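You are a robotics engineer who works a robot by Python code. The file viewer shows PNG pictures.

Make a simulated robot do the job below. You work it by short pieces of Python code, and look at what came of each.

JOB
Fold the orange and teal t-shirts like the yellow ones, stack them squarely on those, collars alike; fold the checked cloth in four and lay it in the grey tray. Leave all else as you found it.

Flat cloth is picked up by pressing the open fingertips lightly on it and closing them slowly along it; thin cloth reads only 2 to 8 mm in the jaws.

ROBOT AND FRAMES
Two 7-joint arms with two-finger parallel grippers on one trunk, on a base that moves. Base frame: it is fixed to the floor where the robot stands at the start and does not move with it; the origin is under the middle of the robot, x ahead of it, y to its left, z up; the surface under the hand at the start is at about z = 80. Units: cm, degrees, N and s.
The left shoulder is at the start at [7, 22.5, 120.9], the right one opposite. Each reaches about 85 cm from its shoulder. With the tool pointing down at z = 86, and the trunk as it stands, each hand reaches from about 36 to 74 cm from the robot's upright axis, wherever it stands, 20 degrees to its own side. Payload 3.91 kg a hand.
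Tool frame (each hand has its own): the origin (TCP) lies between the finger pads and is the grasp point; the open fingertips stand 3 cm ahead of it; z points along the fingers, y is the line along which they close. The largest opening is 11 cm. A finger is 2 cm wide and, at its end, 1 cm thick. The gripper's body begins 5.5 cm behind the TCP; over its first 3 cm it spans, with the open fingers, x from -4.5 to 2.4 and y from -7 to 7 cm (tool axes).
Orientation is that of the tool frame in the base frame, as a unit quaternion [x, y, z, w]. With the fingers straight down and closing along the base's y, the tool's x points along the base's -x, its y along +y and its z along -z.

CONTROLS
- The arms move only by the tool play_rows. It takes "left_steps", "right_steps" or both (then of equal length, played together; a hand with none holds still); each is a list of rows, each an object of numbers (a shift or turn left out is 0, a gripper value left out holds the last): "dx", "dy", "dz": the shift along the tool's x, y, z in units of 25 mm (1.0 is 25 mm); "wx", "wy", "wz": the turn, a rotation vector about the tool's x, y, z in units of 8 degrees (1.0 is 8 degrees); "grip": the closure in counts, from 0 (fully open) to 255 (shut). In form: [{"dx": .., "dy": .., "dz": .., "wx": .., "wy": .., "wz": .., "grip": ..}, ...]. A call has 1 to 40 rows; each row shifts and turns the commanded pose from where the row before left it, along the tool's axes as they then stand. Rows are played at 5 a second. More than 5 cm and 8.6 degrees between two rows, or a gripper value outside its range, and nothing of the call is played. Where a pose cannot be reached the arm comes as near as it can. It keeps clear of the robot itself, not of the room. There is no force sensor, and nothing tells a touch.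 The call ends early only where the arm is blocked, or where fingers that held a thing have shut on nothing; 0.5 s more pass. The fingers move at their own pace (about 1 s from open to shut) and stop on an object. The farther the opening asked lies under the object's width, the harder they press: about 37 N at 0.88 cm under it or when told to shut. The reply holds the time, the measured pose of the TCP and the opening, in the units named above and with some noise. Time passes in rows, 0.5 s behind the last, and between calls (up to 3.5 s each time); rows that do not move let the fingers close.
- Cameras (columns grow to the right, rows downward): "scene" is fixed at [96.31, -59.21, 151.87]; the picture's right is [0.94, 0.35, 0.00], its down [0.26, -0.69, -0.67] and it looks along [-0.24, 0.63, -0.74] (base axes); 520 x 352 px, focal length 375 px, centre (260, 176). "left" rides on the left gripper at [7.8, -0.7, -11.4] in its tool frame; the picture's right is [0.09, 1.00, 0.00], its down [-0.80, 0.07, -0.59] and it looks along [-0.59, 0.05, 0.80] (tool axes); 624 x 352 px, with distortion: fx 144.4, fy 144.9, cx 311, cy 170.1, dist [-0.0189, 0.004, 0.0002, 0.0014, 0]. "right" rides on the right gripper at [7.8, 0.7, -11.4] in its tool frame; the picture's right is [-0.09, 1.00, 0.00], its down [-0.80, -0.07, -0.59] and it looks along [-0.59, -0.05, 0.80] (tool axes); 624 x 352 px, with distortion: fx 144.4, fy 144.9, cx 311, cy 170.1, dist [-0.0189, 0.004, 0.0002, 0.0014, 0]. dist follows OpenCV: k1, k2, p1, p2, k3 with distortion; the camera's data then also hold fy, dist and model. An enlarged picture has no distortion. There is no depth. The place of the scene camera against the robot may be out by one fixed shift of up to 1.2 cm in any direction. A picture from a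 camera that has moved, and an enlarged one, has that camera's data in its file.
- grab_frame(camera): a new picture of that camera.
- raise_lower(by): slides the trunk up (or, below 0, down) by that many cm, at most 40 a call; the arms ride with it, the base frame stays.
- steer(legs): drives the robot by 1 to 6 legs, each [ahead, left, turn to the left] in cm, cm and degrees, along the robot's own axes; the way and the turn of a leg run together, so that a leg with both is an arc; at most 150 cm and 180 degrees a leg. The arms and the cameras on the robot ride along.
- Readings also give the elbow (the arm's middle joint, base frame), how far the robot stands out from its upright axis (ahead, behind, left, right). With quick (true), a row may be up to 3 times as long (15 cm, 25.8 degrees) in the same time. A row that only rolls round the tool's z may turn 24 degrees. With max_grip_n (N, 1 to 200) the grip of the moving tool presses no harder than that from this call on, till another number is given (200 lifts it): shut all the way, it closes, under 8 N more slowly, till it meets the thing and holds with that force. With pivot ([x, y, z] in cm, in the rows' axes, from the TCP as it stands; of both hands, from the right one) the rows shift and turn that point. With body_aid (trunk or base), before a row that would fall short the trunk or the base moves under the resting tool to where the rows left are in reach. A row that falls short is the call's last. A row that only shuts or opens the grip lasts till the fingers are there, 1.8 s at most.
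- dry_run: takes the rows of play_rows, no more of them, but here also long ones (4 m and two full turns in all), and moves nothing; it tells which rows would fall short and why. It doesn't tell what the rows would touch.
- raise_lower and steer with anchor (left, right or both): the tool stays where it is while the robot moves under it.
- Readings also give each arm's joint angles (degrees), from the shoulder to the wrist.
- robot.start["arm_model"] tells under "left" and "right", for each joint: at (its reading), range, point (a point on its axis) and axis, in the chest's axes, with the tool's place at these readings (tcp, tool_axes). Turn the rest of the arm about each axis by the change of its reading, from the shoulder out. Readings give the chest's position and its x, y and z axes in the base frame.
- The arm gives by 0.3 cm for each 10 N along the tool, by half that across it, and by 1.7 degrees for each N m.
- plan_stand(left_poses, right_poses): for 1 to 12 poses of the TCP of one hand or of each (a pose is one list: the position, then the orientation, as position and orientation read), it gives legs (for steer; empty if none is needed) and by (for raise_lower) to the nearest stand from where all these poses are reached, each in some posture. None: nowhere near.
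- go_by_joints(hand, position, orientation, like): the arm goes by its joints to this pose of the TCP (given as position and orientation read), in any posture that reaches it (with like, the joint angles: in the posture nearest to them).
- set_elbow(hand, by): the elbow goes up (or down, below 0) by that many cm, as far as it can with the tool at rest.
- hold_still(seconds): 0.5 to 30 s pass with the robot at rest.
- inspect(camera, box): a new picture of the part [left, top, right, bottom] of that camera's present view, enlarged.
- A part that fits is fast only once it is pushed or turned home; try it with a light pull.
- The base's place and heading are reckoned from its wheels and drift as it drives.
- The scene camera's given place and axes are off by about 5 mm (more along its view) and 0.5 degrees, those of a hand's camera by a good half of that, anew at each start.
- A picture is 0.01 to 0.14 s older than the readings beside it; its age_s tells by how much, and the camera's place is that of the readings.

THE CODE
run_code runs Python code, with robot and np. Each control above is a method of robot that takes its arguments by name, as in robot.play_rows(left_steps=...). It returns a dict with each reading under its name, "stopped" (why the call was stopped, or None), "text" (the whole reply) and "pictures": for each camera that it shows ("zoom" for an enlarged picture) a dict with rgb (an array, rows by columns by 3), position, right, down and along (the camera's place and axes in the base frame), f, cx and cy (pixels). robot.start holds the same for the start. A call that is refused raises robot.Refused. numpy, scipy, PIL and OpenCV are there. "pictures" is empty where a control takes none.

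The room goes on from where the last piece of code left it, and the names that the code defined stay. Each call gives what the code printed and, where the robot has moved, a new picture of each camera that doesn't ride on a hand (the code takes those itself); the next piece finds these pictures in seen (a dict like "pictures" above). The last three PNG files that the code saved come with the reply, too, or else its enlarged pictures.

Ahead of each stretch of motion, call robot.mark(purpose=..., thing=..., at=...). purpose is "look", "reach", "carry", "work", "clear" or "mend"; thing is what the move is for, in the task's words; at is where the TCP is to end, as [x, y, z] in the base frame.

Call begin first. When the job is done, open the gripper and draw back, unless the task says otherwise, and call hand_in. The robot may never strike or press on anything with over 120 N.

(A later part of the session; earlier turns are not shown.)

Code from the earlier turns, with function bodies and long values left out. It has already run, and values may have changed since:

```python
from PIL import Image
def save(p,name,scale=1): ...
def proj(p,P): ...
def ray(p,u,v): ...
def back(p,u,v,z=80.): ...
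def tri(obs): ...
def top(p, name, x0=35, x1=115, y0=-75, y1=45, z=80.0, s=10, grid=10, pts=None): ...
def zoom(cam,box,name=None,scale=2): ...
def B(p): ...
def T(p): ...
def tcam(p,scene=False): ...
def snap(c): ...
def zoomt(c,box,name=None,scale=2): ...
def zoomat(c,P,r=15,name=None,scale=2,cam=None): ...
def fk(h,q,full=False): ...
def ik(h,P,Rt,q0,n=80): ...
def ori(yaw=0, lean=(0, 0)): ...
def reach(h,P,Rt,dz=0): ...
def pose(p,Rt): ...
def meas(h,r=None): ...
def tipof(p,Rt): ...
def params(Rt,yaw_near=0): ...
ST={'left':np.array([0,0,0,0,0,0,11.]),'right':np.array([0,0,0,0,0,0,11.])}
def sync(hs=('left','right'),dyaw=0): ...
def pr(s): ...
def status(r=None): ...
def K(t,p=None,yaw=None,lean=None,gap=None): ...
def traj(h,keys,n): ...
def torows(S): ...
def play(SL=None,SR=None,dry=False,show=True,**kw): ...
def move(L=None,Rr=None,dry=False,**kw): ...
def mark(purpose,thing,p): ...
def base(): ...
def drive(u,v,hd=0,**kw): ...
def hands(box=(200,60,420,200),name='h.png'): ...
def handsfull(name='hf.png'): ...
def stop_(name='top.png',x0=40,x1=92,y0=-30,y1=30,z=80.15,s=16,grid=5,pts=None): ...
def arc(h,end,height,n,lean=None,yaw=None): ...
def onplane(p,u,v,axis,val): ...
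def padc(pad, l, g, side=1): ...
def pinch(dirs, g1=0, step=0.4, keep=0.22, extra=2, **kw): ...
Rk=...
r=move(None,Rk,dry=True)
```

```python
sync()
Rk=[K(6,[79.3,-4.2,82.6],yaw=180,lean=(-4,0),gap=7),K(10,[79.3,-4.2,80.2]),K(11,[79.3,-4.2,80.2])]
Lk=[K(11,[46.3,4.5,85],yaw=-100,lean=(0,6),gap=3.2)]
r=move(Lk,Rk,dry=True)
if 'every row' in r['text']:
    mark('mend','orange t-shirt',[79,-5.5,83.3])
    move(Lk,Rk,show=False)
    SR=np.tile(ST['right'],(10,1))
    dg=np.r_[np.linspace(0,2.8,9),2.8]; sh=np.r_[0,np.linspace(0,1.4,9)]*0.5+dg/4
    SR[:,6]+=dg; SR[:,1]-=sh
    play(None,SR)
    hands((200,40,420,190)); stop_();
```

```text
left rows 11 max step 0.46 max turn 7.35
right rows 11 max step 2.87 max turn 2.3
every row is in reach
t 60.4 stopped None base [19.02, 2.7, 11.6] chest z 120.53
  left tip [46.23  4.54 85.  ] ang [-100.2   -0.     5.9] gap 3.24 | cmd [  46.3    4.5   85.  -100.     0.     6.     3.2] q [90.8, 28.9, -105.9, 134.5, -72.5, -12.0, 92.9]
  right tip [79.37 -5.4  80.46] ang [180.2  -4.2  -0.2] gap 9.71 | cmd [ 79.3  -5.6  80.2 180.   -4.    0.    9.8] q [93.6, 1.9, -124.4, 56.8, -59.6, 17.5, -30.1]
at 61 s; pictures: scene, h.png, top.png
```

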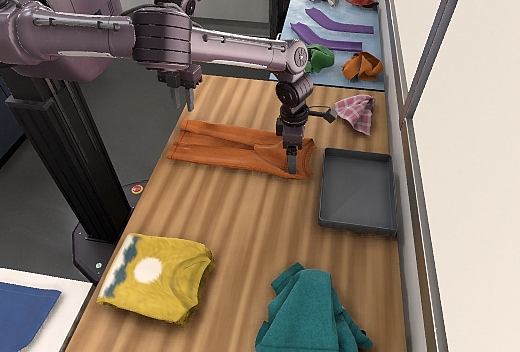

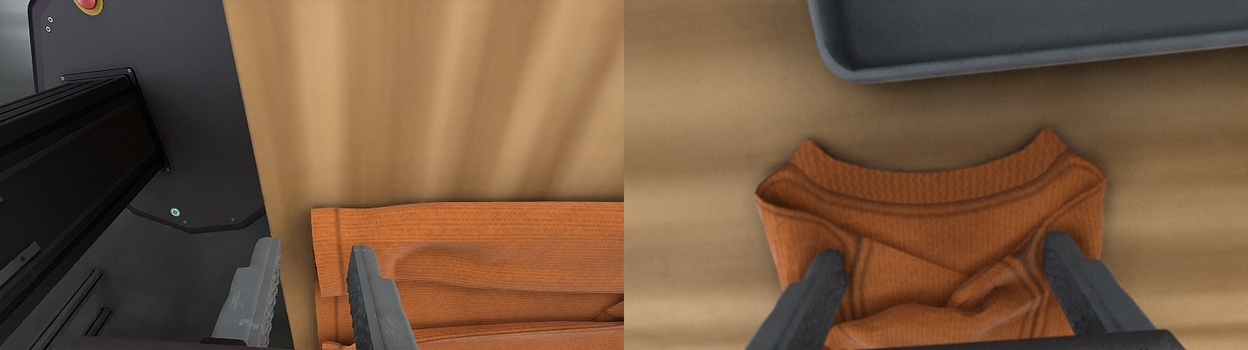

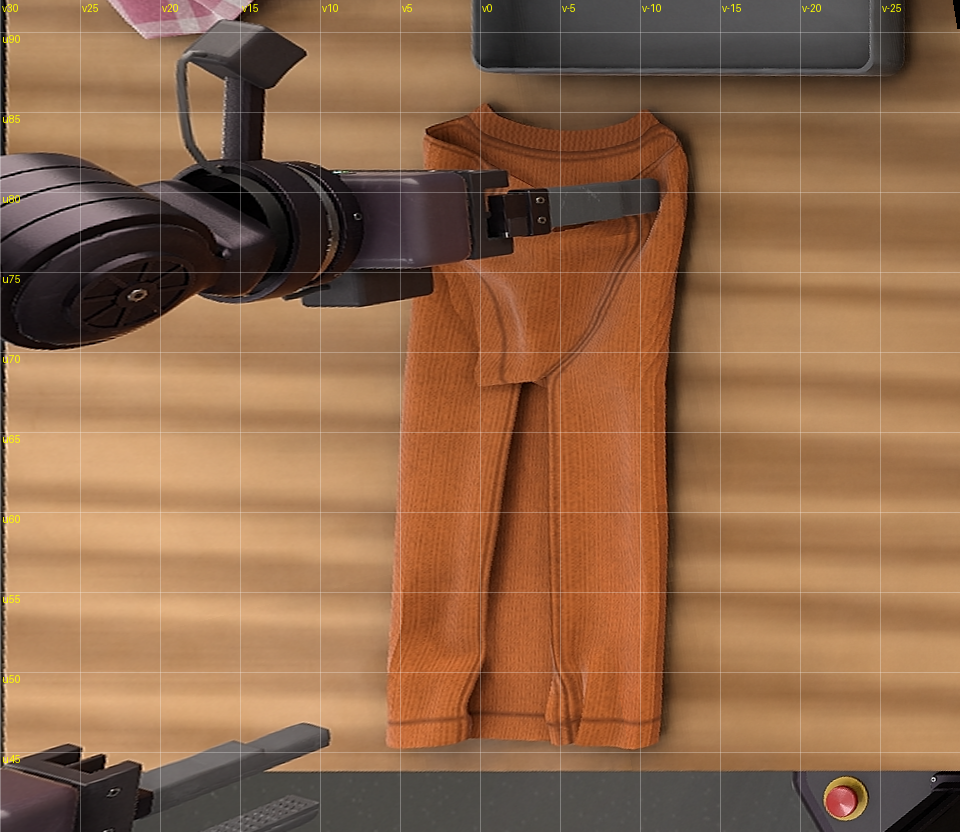

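```python
Rk=[K(3,[79,-5.6,83]),K(8,[67,-13,87]),K(13,[51,-13,86],yaw=87,gap=3.1),K(18,[46.6,-9.5,82.6],lean=(-5,-3))]
Lk=[K(10,[46.6,4.2,84],yaw=-93),K(18,[47.0,3.2,82.6],lean=(-5,3),gap=3.1)]
r=move(Lk,Rk,dry=True)
if 'every row' in r['text']:
    mark('reach','orange t-shirt',[46.4,-9.5,85.6])
    move(Lk,Rk)
    a,b=hands()
    x=top(a,None,x0=40,x1=56,y0=-14,y1=10,s=25,grid=2,z=80.5); y=top(b,None,x0=40,x1=56,y0=-16,y1=8,s=25,grid=2,z=80.5)
    Image.fromarray(np.hstack([np.array(x),np.array(y)])).save('a.png'); zoomt('scene',[120,30,330,200],'b.png')
```

```text
left rows 18 max step 0.3 max turn 0.76
right rows 18 max step 3.76 max turn 7.16
every row is in reach
t 65.2 stopped None base [19.02, 2.7, 11.6] chest z 120.85
  left tip [46.94  3.21 82.55] ang [-93.2  -5.    3.1] gap 3.24 | cmd [ 47.    3.2  82.6 -93.   -5.    3.    3.1] q [90.7, 19.5, -111.8, 130.4, -71.4, -19.1, 105.0]
  right tip [46.63 -9.53 82.58] ang [87.2 -4.7 -2.7] gap 3.04 | cmd [46.6 -9.5 82.6 87.  -5.  -3.   3.1] q [92.1, 29.1, -114.8, 135.8, -70.1, -20.9, 106.3]
at 65 s; pictures: scene, h.png, a.png, b.png
```

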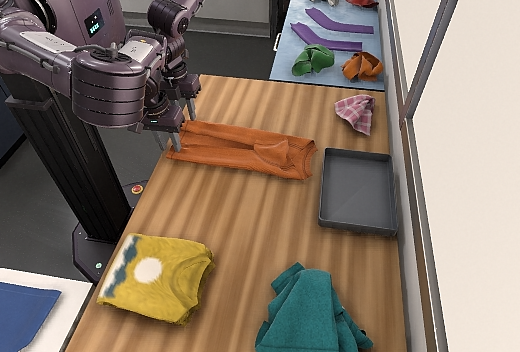

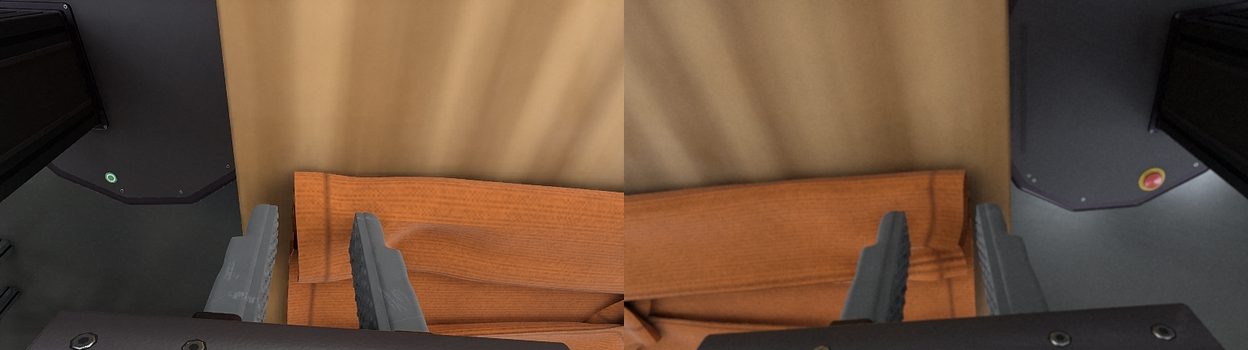

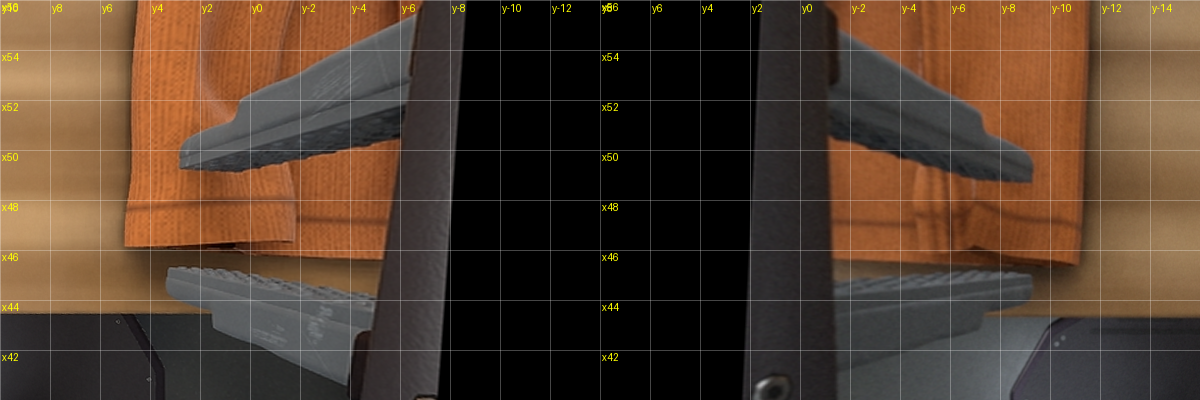

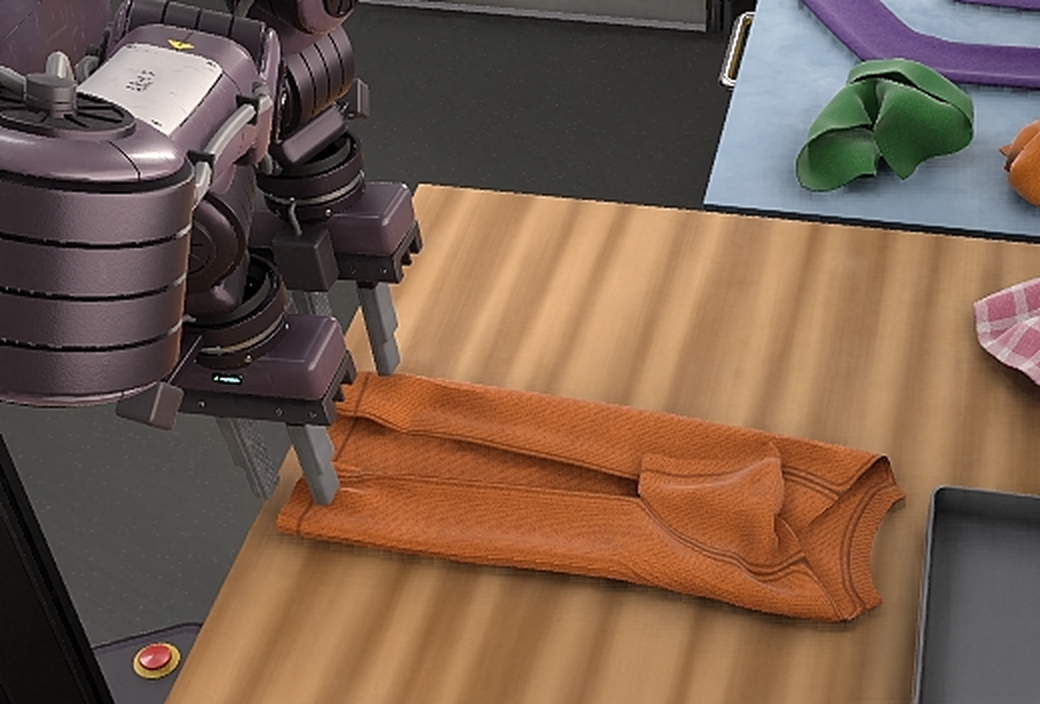

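```python
sync()
mark('reach','orange t-shirt',[46.5,-9.4,83])
move([K(3,[47.35,3.1,80.9],yaw=-93,lean=(-5,2)),K(5,[47.35,3.1,80.0])],[K(3,[46.65,-9.4,80.9],yaw=87,lean=(-5,-2)),K(5,[46.65,-9.4,80.0])],show=False)
mark('work','orange t-shirt',[47.7,-9.4,83])
pinch({'left':(1,-.05),'right':(1,-.05)},keep=0.3)
a,b=hands((250,110,370,180))
```

```text
t 70.1 stopped None base [19.02, 2.7, 11.6] chest z 120.78
  left tip [48.52  3.03 80.35] ang [-93.2  -5.2   2. ] gap 0.43 | cmd [ 48.6    3.04  80.   -93.    -5.     2.     0.  ] q [88.5, 18.6, -113.6, 124.8, -69.9, -20.3, 100.5]
  right tip [47.76 -9.35 80.34] ang [87.3 -5.1 -2.4] gap 0.43 | cmd [47.9  -9.46 80.   87.   -5.   -2.    0.  ] q [90.2, 28.2, -117.4, 131.1, -67.1, -22.9, 101.9]
at 71 s; pictures: scene, h.png
```

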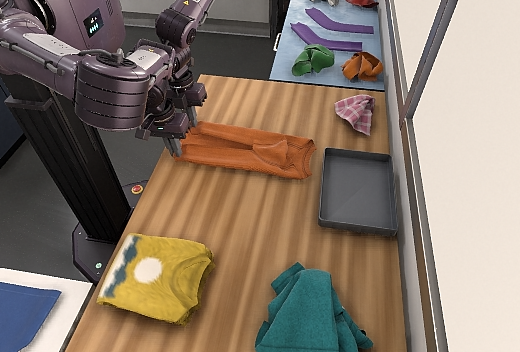

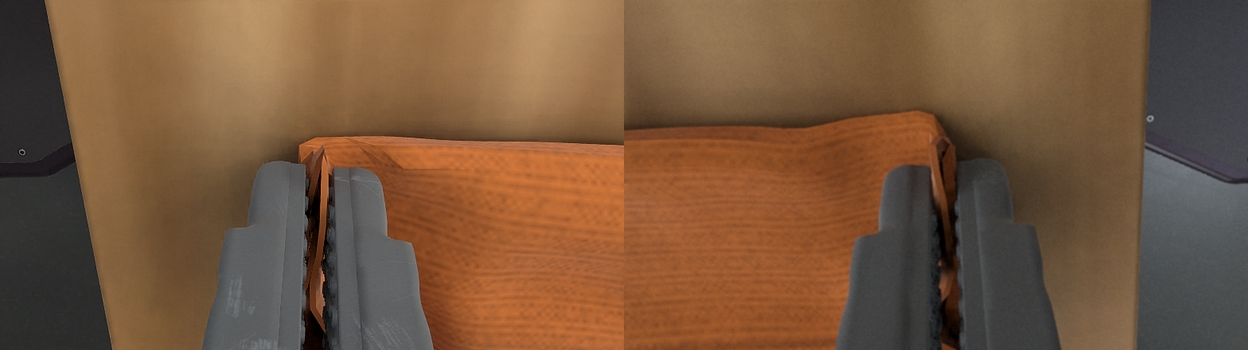

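```python
mark('work','orange t-shirt',[60,-10,97])
move([K(3,[49.3,3.0,84]),K(7,[53.3,2.8,90]),K(12,[60,2.4,94],lean=(5,2))],[K(3,[48.6,-9.5,84]),K(7,[52.6,-9.7,90]),K(12,[59.3,-10.1,94],lean=(5,-2))],show=False)
zoomt('scene',[120,30,330,200],'a.png')
mark('work','orange t-shirt',[80,-11.3,85])
p0,h0=base()
drive(p0[0]+9,p0[1]-0.5,h0)
Lk=[K(4,[74.5,1.6,91]),K(8,[79,1.3,86]),K(12,[81,1.2,82.8],lean=(20,2))]
Rk=[K(4,[73.8,-10.9,91]),K(8,[78.3,-11.2,86]),K(12,[80.3,-11.3,82.8],lean=(20,-2))]
r=move(Lk,Rk,dry=True)
if 'every row' in r['text']:
    move(Lk,Rk)
    hands((160,40,460,200)); 
zoomt('scene',[200,80,340,200],'b.png');
```

```text
t 75.4 stopped None base [27.73, 3.74, 11.4] chest z 120.89
  left tip [68.91  1.94 94.06] ang [-93.1   4.9   2.1] gap 0.43 | cmd [ 68.91   1.94  94.06 -93.09   4.91   2.08   0.  ] q [113.0, 19.8, -111.0, 107.6, -69.4, 21.5, 83.8]
  right tip [ 68.18 -10.66  94.01] ang [87.2  5.  -2.2] gap 0.39 | cmd [ 68.18 -10.66  94.01  87.16   4.95  -2.24   0.  ] q [113.1, 31.4, -111.4, 114.7, -72.1, 19.0, 85.0]
(array([27.92832293, -1.71734628]), 0.20000000000000107)
left rows 12 max step 2.16 max turn 1.26
right rows 12 max step 2.16 max turn 1.25
every row is in reach
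t 80.5 stopped None base [27.73, 3.74, 11.4] chest z 120.85
  left tip [81.01  1.25 82.86] ang [-93.2  19.8   1.8] gap 0.43 | cmd [ 81.     1.2   82.8  -93.09  20.     2.     0.  ] q [99.8, -9.6, -145.2, 52.8, -50.8, 58.4, 65.9]
  right tip [ 80.36 -11.26  82.73] ang [87.1 19.9 -1.9] gap 0.39 | cmd [ 80.3  -11.3   82.8   87.16  20.    -2.     0.  ] q [101.5, 2.5, -141.1, 61.9, -56.4, 50.6, 63.8]
at 81 s; pictures: scene, a.png, h.png, b.png
```

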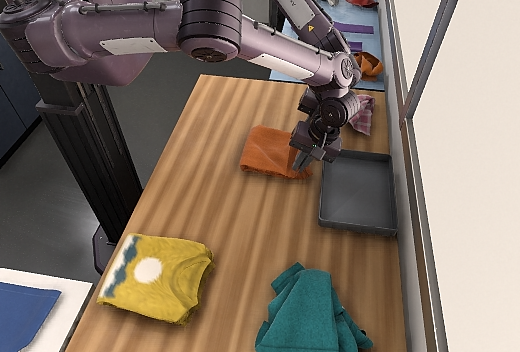

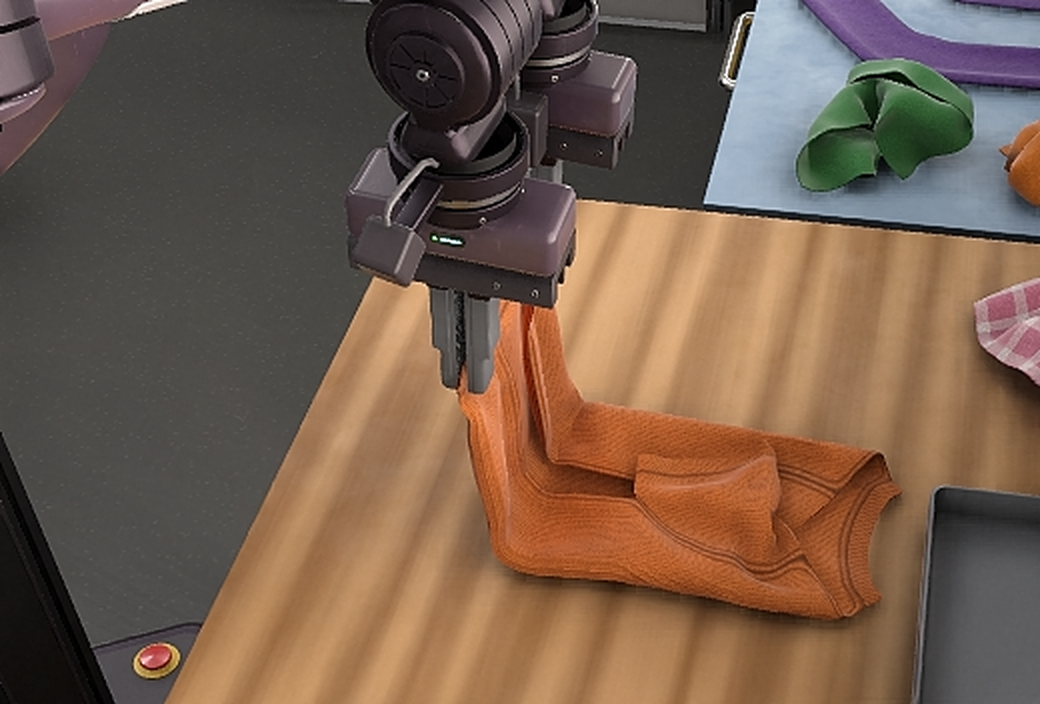

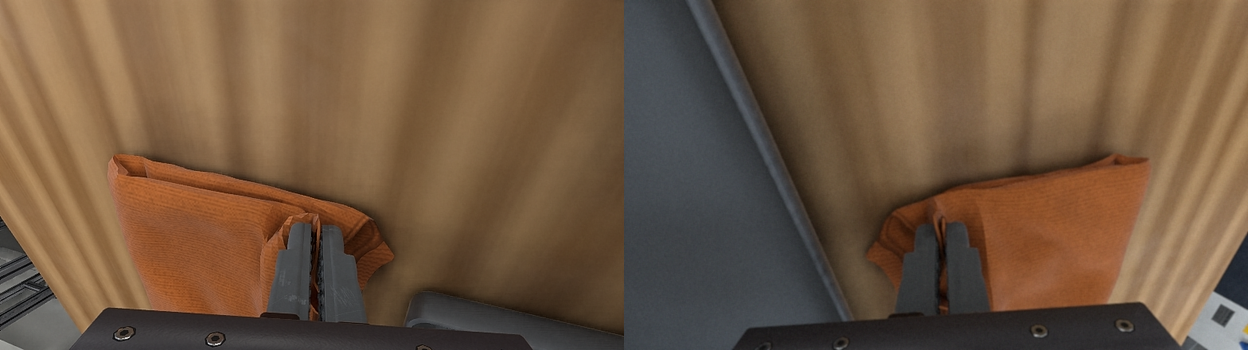

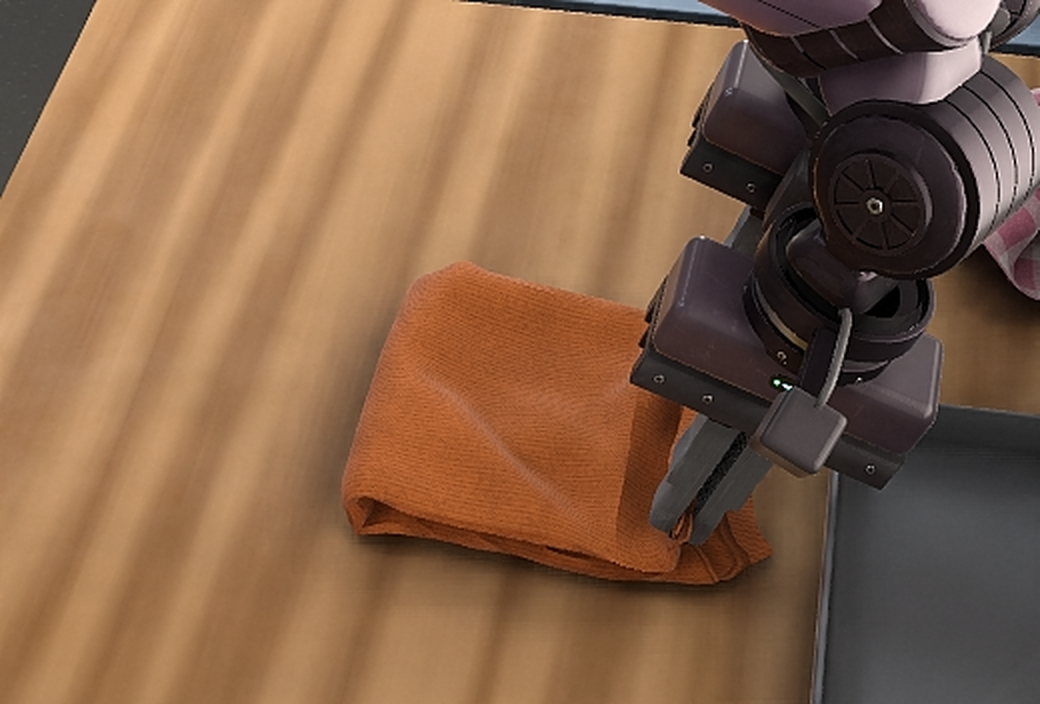

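```python
a=zoomt('left',[160,40,460,200]); b=zoomt('right',[160,40,460,200])
x=top(a,None,x0=60,x1=90,y0=-8,y1=8,s=25,grid=2,z=80.6); y=top(b,None,x0=60,x1=90,y0=-18,y1=-2,s=25,grid=2,z=80.6)
Image.fromarray(np.hstack([np.array(x),np.array(y)])).save('a.png')
zoomt('left',[270,100,370,170],'b.png');zoomt('right',[260,100,360,170],'c.png');
```

```text
at 81 s; pictures: a.png, b.png, c.png
```

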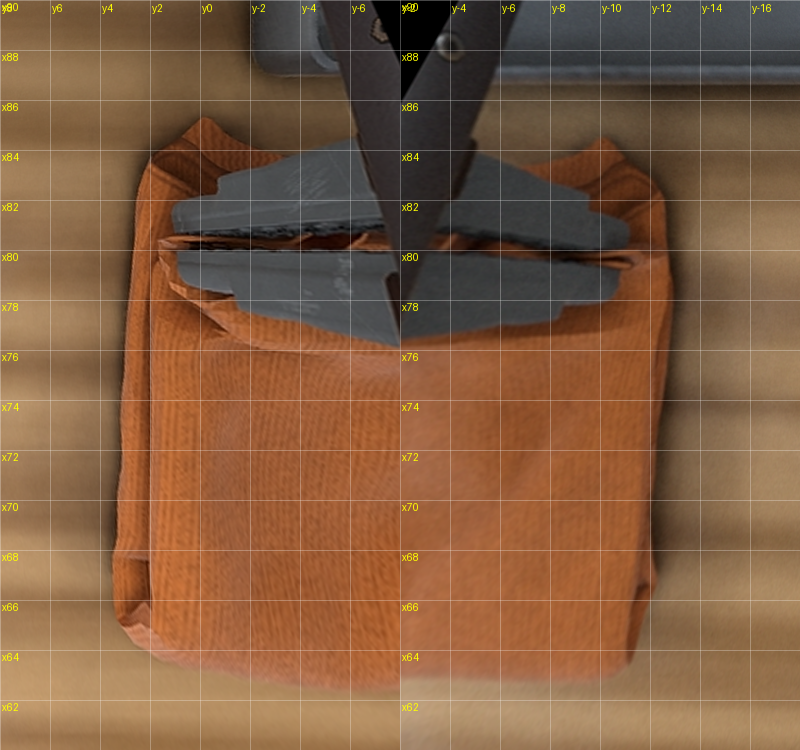

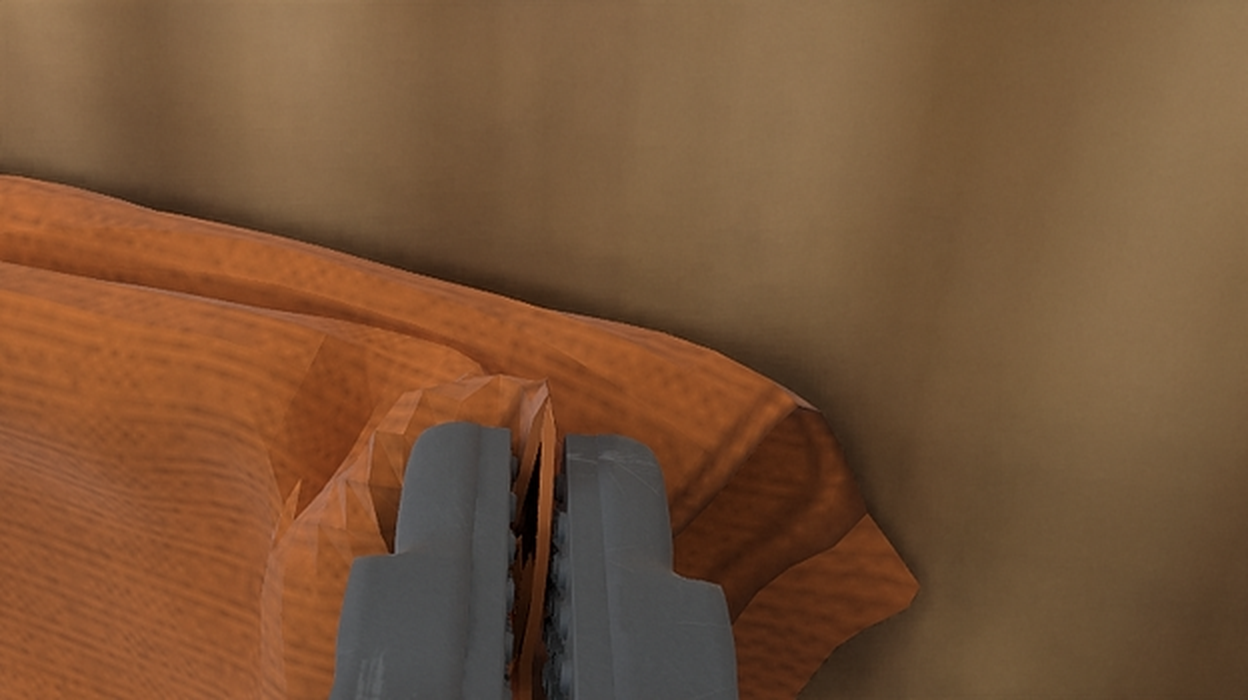

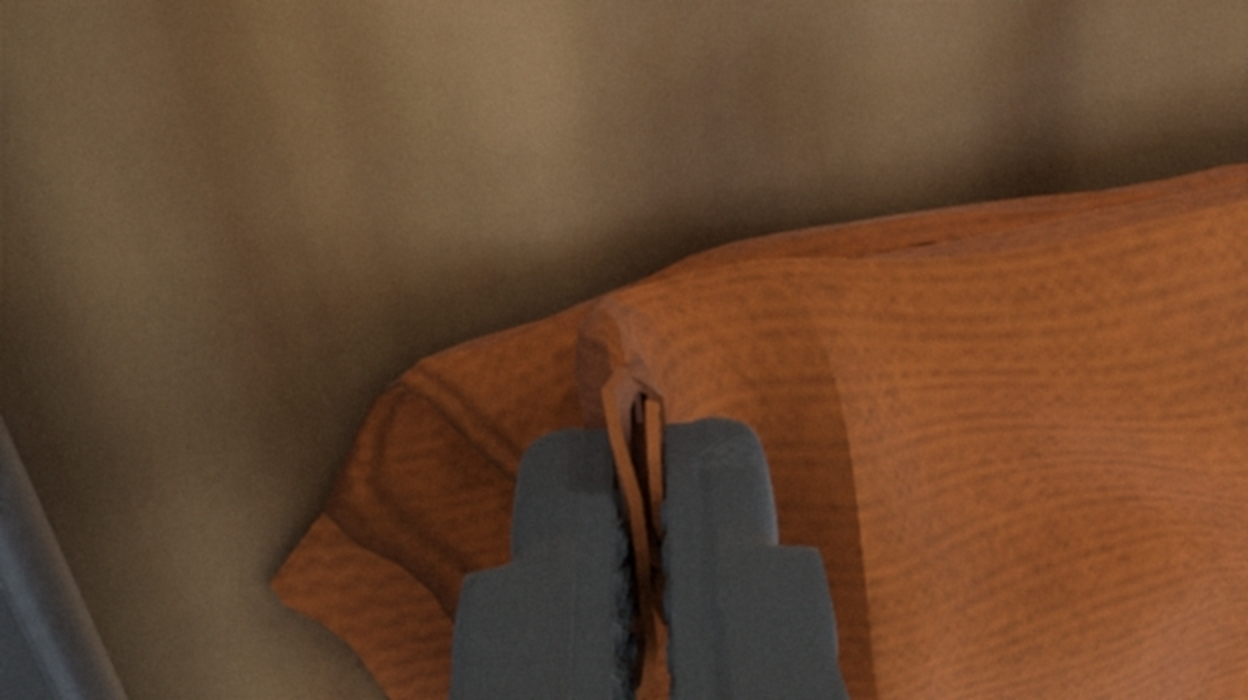

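```python
Lk=[K(2,[81.7,1.2,82.7],gap=0),K(5,[82.6,1.2,83.0],gap=3),K(8,[84,2,85.8],lean=(20,2)),K(13,[77,11,89],lean=(0,2)),K(18,[66,18,88])]
Rk=[K(2,[81.0,-11.3,82.7],gap=0),K(5,[81.9,-11.3,83.0],gap=3),K(8,[83.2,-11.3,85.8],lean=(20,-2),gap=3),K(13,[78,-8,87],lean=(0,0)),K(18,[74.5,-4.8,84.5],gap=10)]
r=move(Lk,Rk,dry=True)
if 'every row' in r['text']:
    mark('clear','orange t-shirt',[74.5,-4.8,87.5])
    move(Lk,Rk)
    hands((160,40,460,200)); stop_(x0=55,x1=92,y0=-22,y1=14,z=81,s=22,grid=2); zoomt('scene',[220,100,340,200],'b.png');
```

```text
left rows 18 max step 3.43 max turn 4.0
right rows 18 max step 1.81 max turn 4.02
left hand would fall short: row 7 (row 7: joint 3 at its end (1 is at the shoulder); short by 0.7 cm and 0.0 degrees; another posture of the arm reaches the last pose; with body_aid the robot looks for a place from which the rows are in reach)
at 81 s; pictures: scene
```

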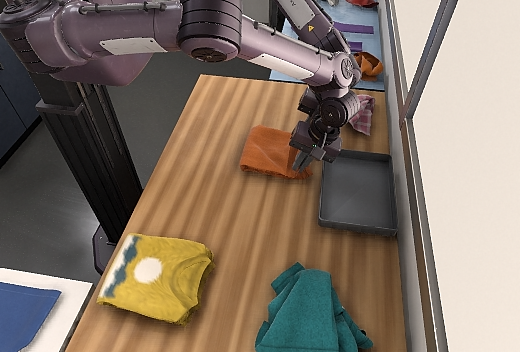

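```python
Lk=[K(2,[81.7,1.2,82.7],gap=0,lean=(18,2)),K(5,[82.6,1.2,83.0],gap=3,lean=(14,2)),K(8,[83.6,2,86],lean=(8,2)),K(13,[77,11,89],lean=(0,2)),K(18,[66,18,88])]
Rk=[K(2,[81.0,-11.3,82.7],gap=0,lean=(18,-2)),K(5,[81.9,-11.3,83.0],gap=3,lean=(14,-2)),K(8,[82.9,-11.3,86],lean=(8,-2),gap=3),K(13,[78,-8,87],lean=(0,0)),K(18,[74.5,-4.8,84.5],gap=10)]
r=move(Lk,Rk,dry=True)
if 'every row' in r['text']:
    mark('clear','orange t-shirt',[74.5,-4.8,87.5])
    move(Lk,Rk)
    hands((160,40,460,200)); stop_(x0=55,x1=92,y0=-22,y1=14,z=81,s=22,grid=2); zoomt('scene',[220,100,340,200],'b.png');
```

```text
left rows 18 max step 3.42 max turn 2.0
right rows 18 max step 1.64 max turn 2.0
every row is in reach
t 85.3 stopped None base [27.73, 3.74, 11.5] chest z 120.91
  left tip [66.01 18.08 88.06] ang [-93.1  -0.1   2. ] gap 3.0 | cmd [ 66.    18.    88.   -93.09   0.     2.     3.  ] q [115.3, 49.7, -126.7, 125.8, -65.1, 3.8, 68.4]
  right tip [74.56 -4.81 84.49] ang [87.2 -0.1  0.1] gap 10.02 | cmd [74.5  -4.8  84.5  87.16  0.    0.   10.  ] q [102.3, 13.3, -118.7, 94.0, -63.4, 9.8, 83.2]
at 85 s; pictures: scene, h.png, top.png, b.png
```

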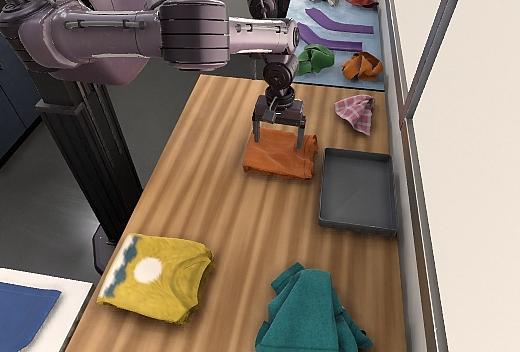

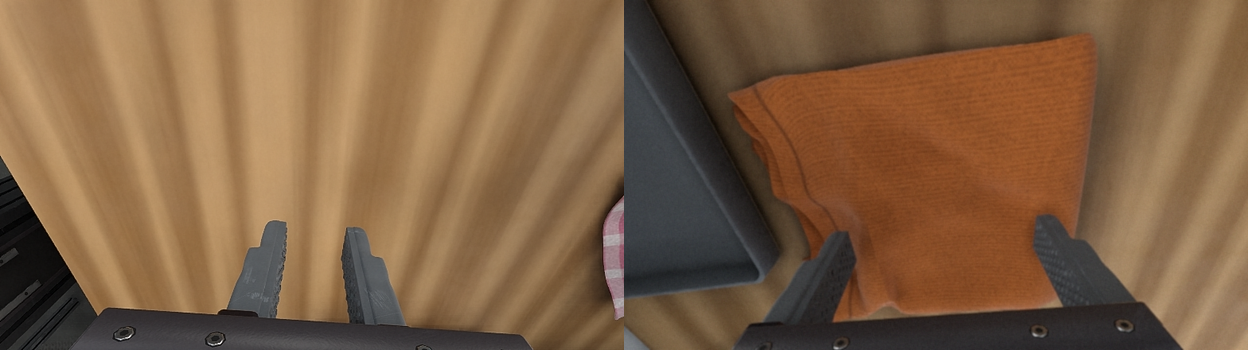

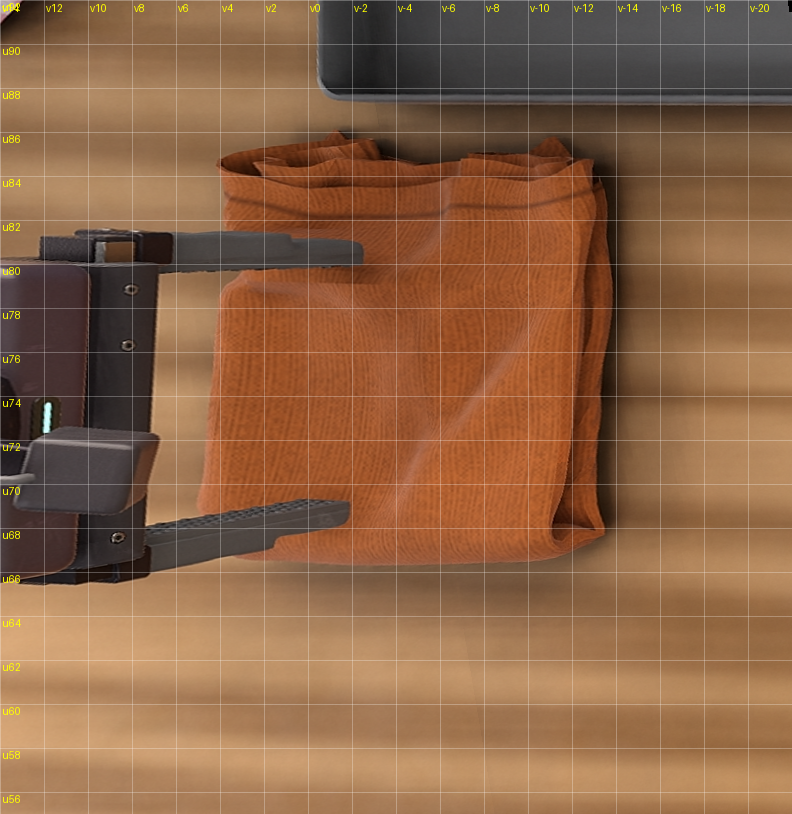

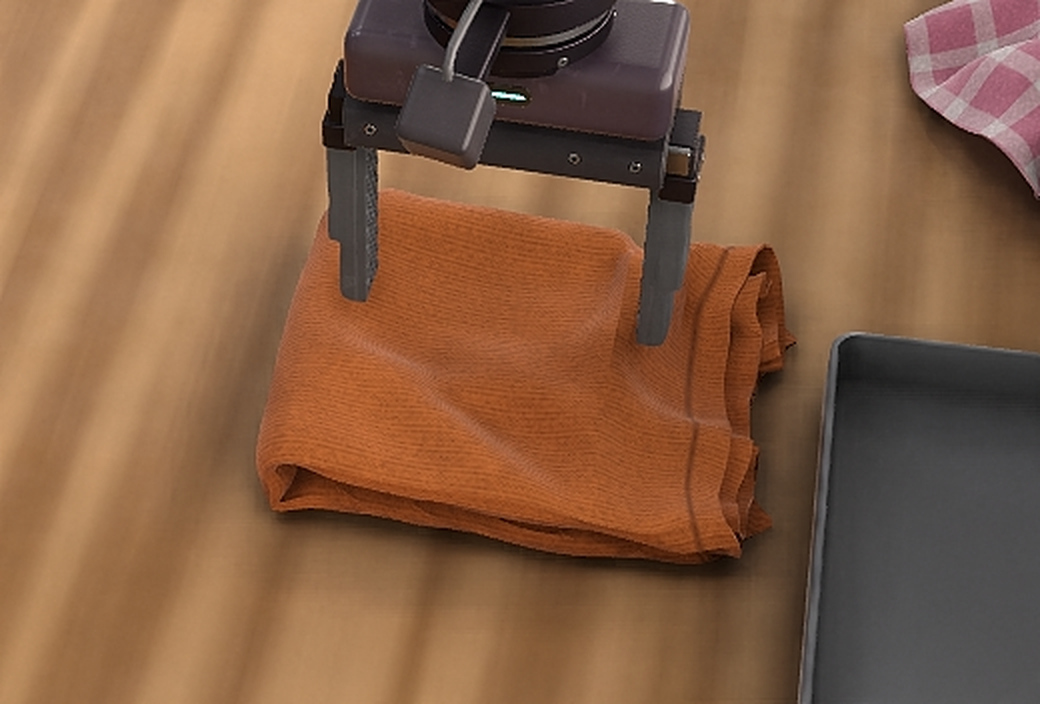

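```python
sync()
mark('work','orange t-shirt',[71,-7,83.7])
move(None,[K(3,[75.3,-4.8,82]),K(6,[75.3,-4.8,80.6],lean=(0,0))])
zoomt('scene',[220,100,340,200],'a.png');
```

```text
t 86.9 stopped None base [27.73, 3.74, 11.4] chest z 120.91
  left tip [65.97 18.08 87.99] ang [-93.1  -0.1   2. ] gap 3.0 | cmd [ 66.01  18.08  88.06 -93.09  -0.08   1.97   3.  ] q [115.2, 49.6, -126.7, 125.7, -65.0, 3.7, 68.4]
  right tip [75.22 -4.76 80.8 ] ang [87.2  0.3 -0. ] gap 10.02 | cmd [75.3  -4.8  80.6  87.24  0.    0.   10.  ] q [98.4, 11.0, -121.9, 89.2, -59.8, 8.8, 81.2]
at 88 s; pictures: scene, a.png
```

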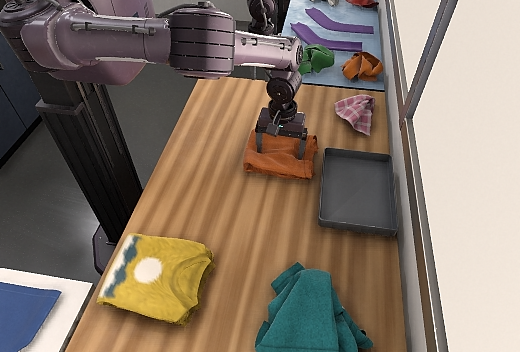

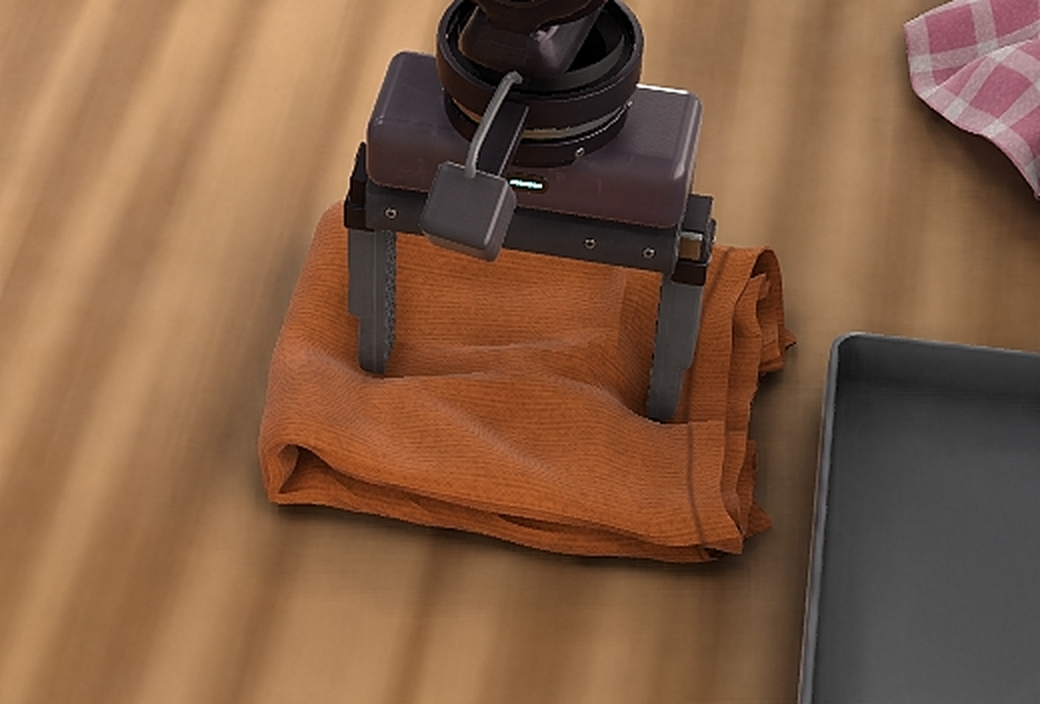

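```python
Rk=[K(7,[71.5,-7,80.65],yaw=132)]
move(None,Rk)
zoomt('scene',[200,110,340,220],'a.png');
```

```text
t 89.2 stopped None base [27.73, 3.74, 11.4] chest z 120.91
  left tip [65.97 18.06 88.05] ang [-93.1  -0.1   2.1] gap 3.0 | cmd [ 66.01  18.08  88.06 -93.09  -0.08   1.97   3.  ] q [115.2, 49.6, -126.7, 125.8, -65.1, 3.8, 68.4]
  right tip [71.45 -6.92 80.82] ang [131.4   0.2   0. ] gap 10.02 | cmd [ 71.5   -7.    80.65 132.     0.     0.    10.  ] q [104.9, 13.2, -129.2, 101.2, -52.5, 7.8, 44.3]
at 90 s; pictures: scene, a.png
```

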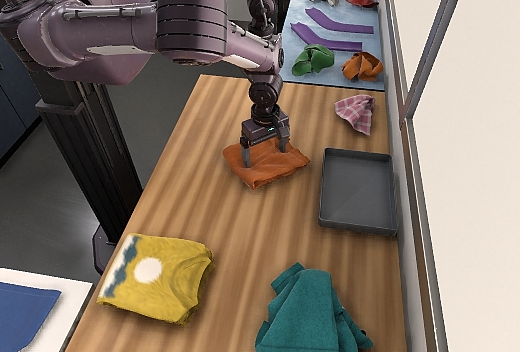

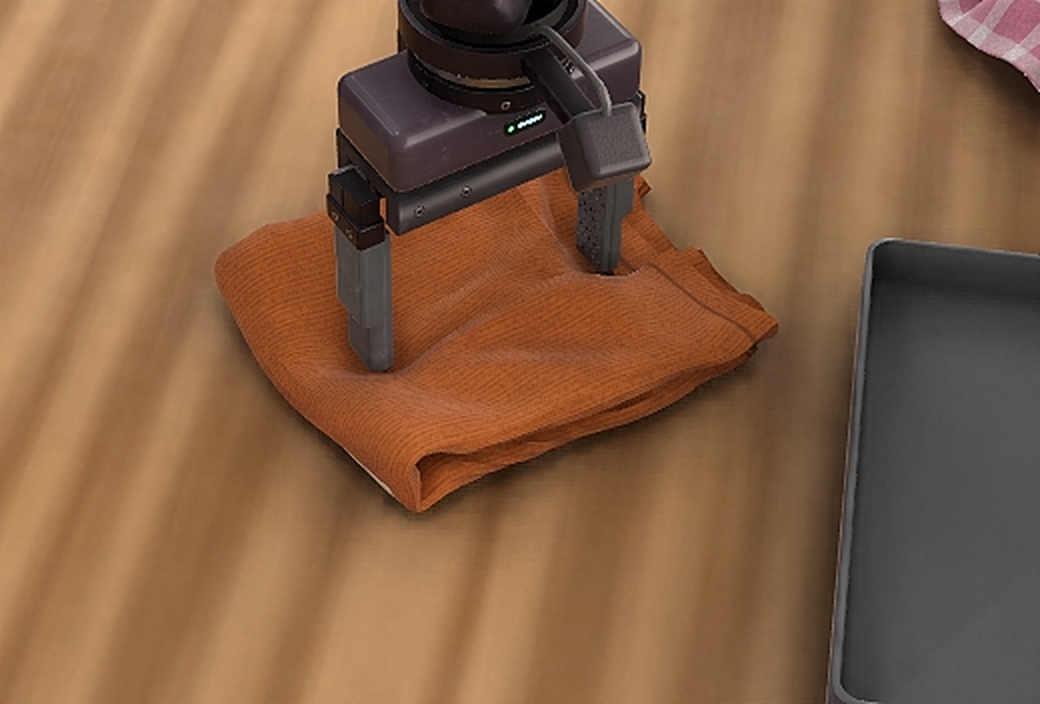

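```python
Rk=[K(18,[71,-7,80.65],yaw=270)]
r=move(None,Rk,dry=True)
if 'every row' in r['text']:
    move(None,Rk)
    stop_(x0=52,x1=88,y0=-24,y1=12,z=81,s=22,grid=2); zoomt('scene',[200,110,340,220],'a.png');
```

```text
right rows 18 max step 0.04 max turn 7.67
every row is in reach
t 98.7 stopped None base [27.73, 3.74, 11.4] chest z 120.96
  left tip [65.96 18.06 88.05] ang [-93.1  -0.1   2. ] gap 3.0 | cmd [ 66.01  18.08  88.06 -93.09  -0.08   1.97   3.  ] q [115.1, 49.6, -126.7, 125.7, -65.0, 3.7, 68.4]
  right tip [71.09 -7.01 80.77] ang [269.7  -0.7   0.3] gap 10.02 | cmd [ 71.    -7.    80.65 270.     0.     0.    10.  ] q [105.9, 12.5, -130.4, 102.6, -51.3, 6.9, -92.4]
at 99 s; pictures: scene, top.png, a.png
```

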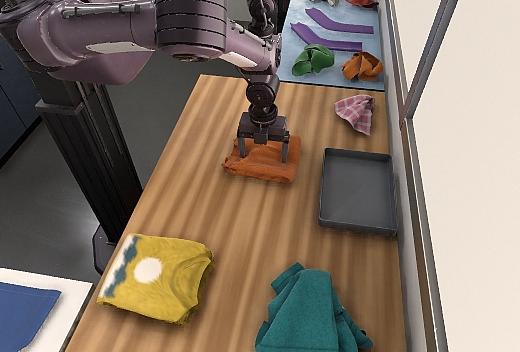

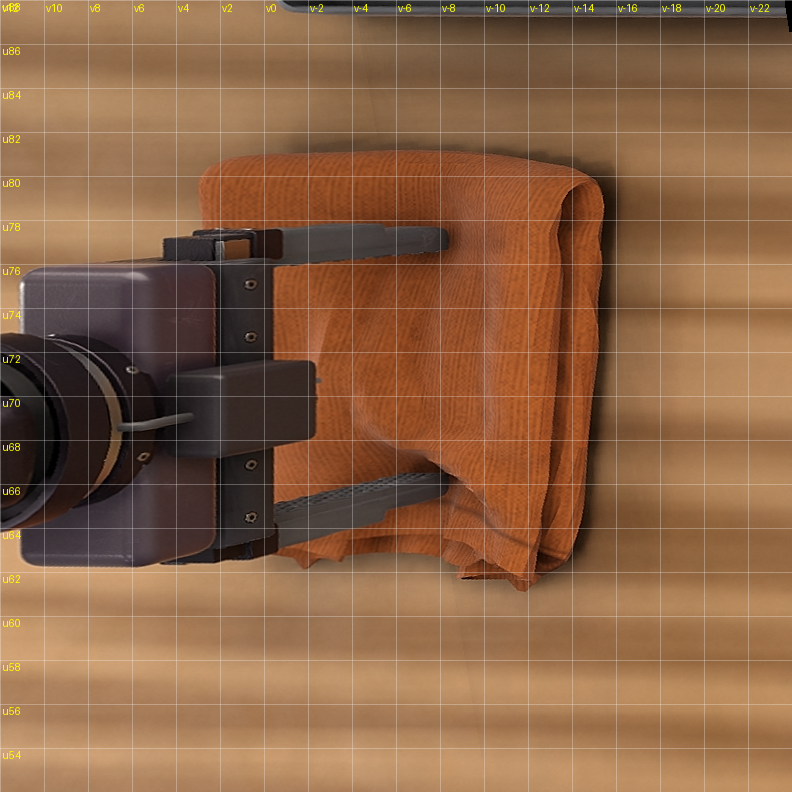

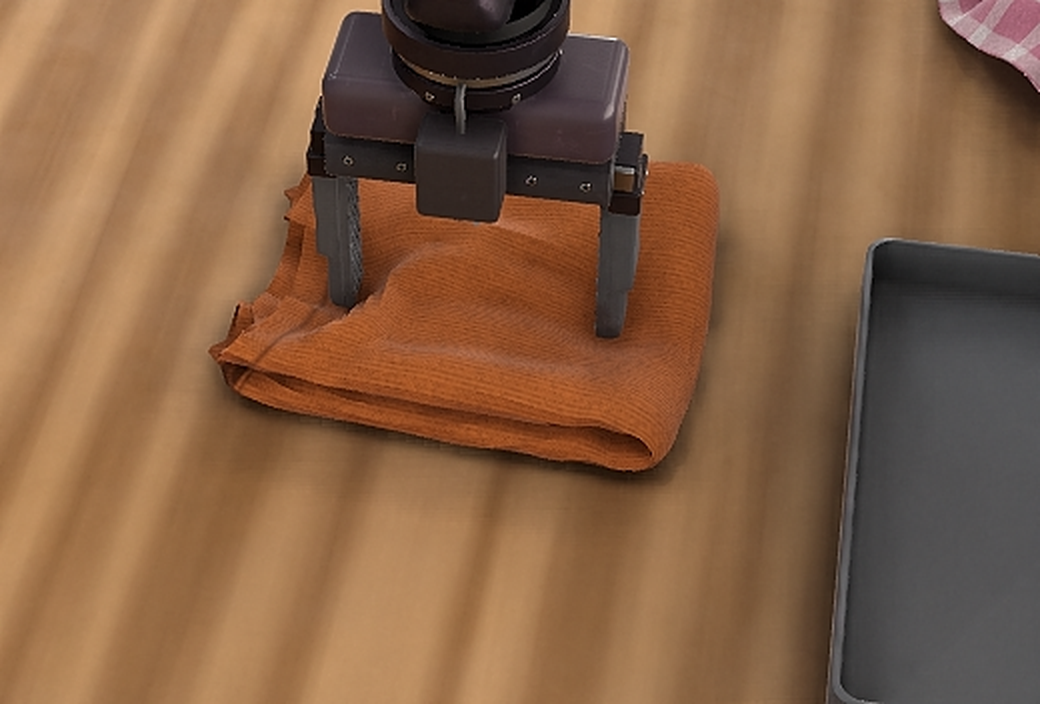

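```python
Rk=[K(2,yaw=270),K(3,[71,-7,84]),K(10,[67,-13,86]),K(24,[63.4,-12.7,84.3],yaw=90,lean=(-8,-2)),K(3,gap=10),K(14,gap=4.6)]
Lk=[K(12,[65.5,15,87.5]),K(24,[63.8,-0.3,84.3],yaw=-90,lean=(-8,2),gap=4.6)]
r=move(Lk,Rk,dry=True)
if 'every row' in r['text']:
    mark('reach','orange t-shirt',[63,-12.7,87.3])
    move(Lk,Rk)
    a,b=hands((230,70,390,190))
    x=top(a,None,x0=56,x1=76,y0=-12,y1=8,s=28,grid=2,z=80.4); y=top(b,None,x0=56,x1=76,y0=-21,y1=-1,s=28,grid=2,z=80.4)
    Image.fromarray(np.hstack([np.array(x),np.array(y)])).save('a.png'); zoomt('scene',[200,110,340,220],'b.png')
```

```text
left rows 24 max step 1.86 max turn 0.35
right rows 24 max step 1.53 max turn 8.19
every row is in reach
t 105.0 stopped None base [27.73, 3.74, 11.4] chest z 121.04
  left tip [63.7  -0.35 84.3 ] ang [-90.1  -7.9   1.8] gap 4.52 | cmd [ 63.8  -0.3  84.3 -90.   -8.    2.    4.6] q [101.9, 12.3, -116.2, 118.3, -63.8, -8.8, 102.9]
  right tip [ 63.32 -12.66  84.34] ang [90.  -7.8 -2.1] gap 4.6 | cmd [ 63.4 -12.7  84.3  90.   -8.   -2.    4.6] q [97.2, 37.2, -114.6, 129.2, -68.3, -16.0, 89.3]
at 105 s; pictures: scene, h.png, a.png, b.png
```

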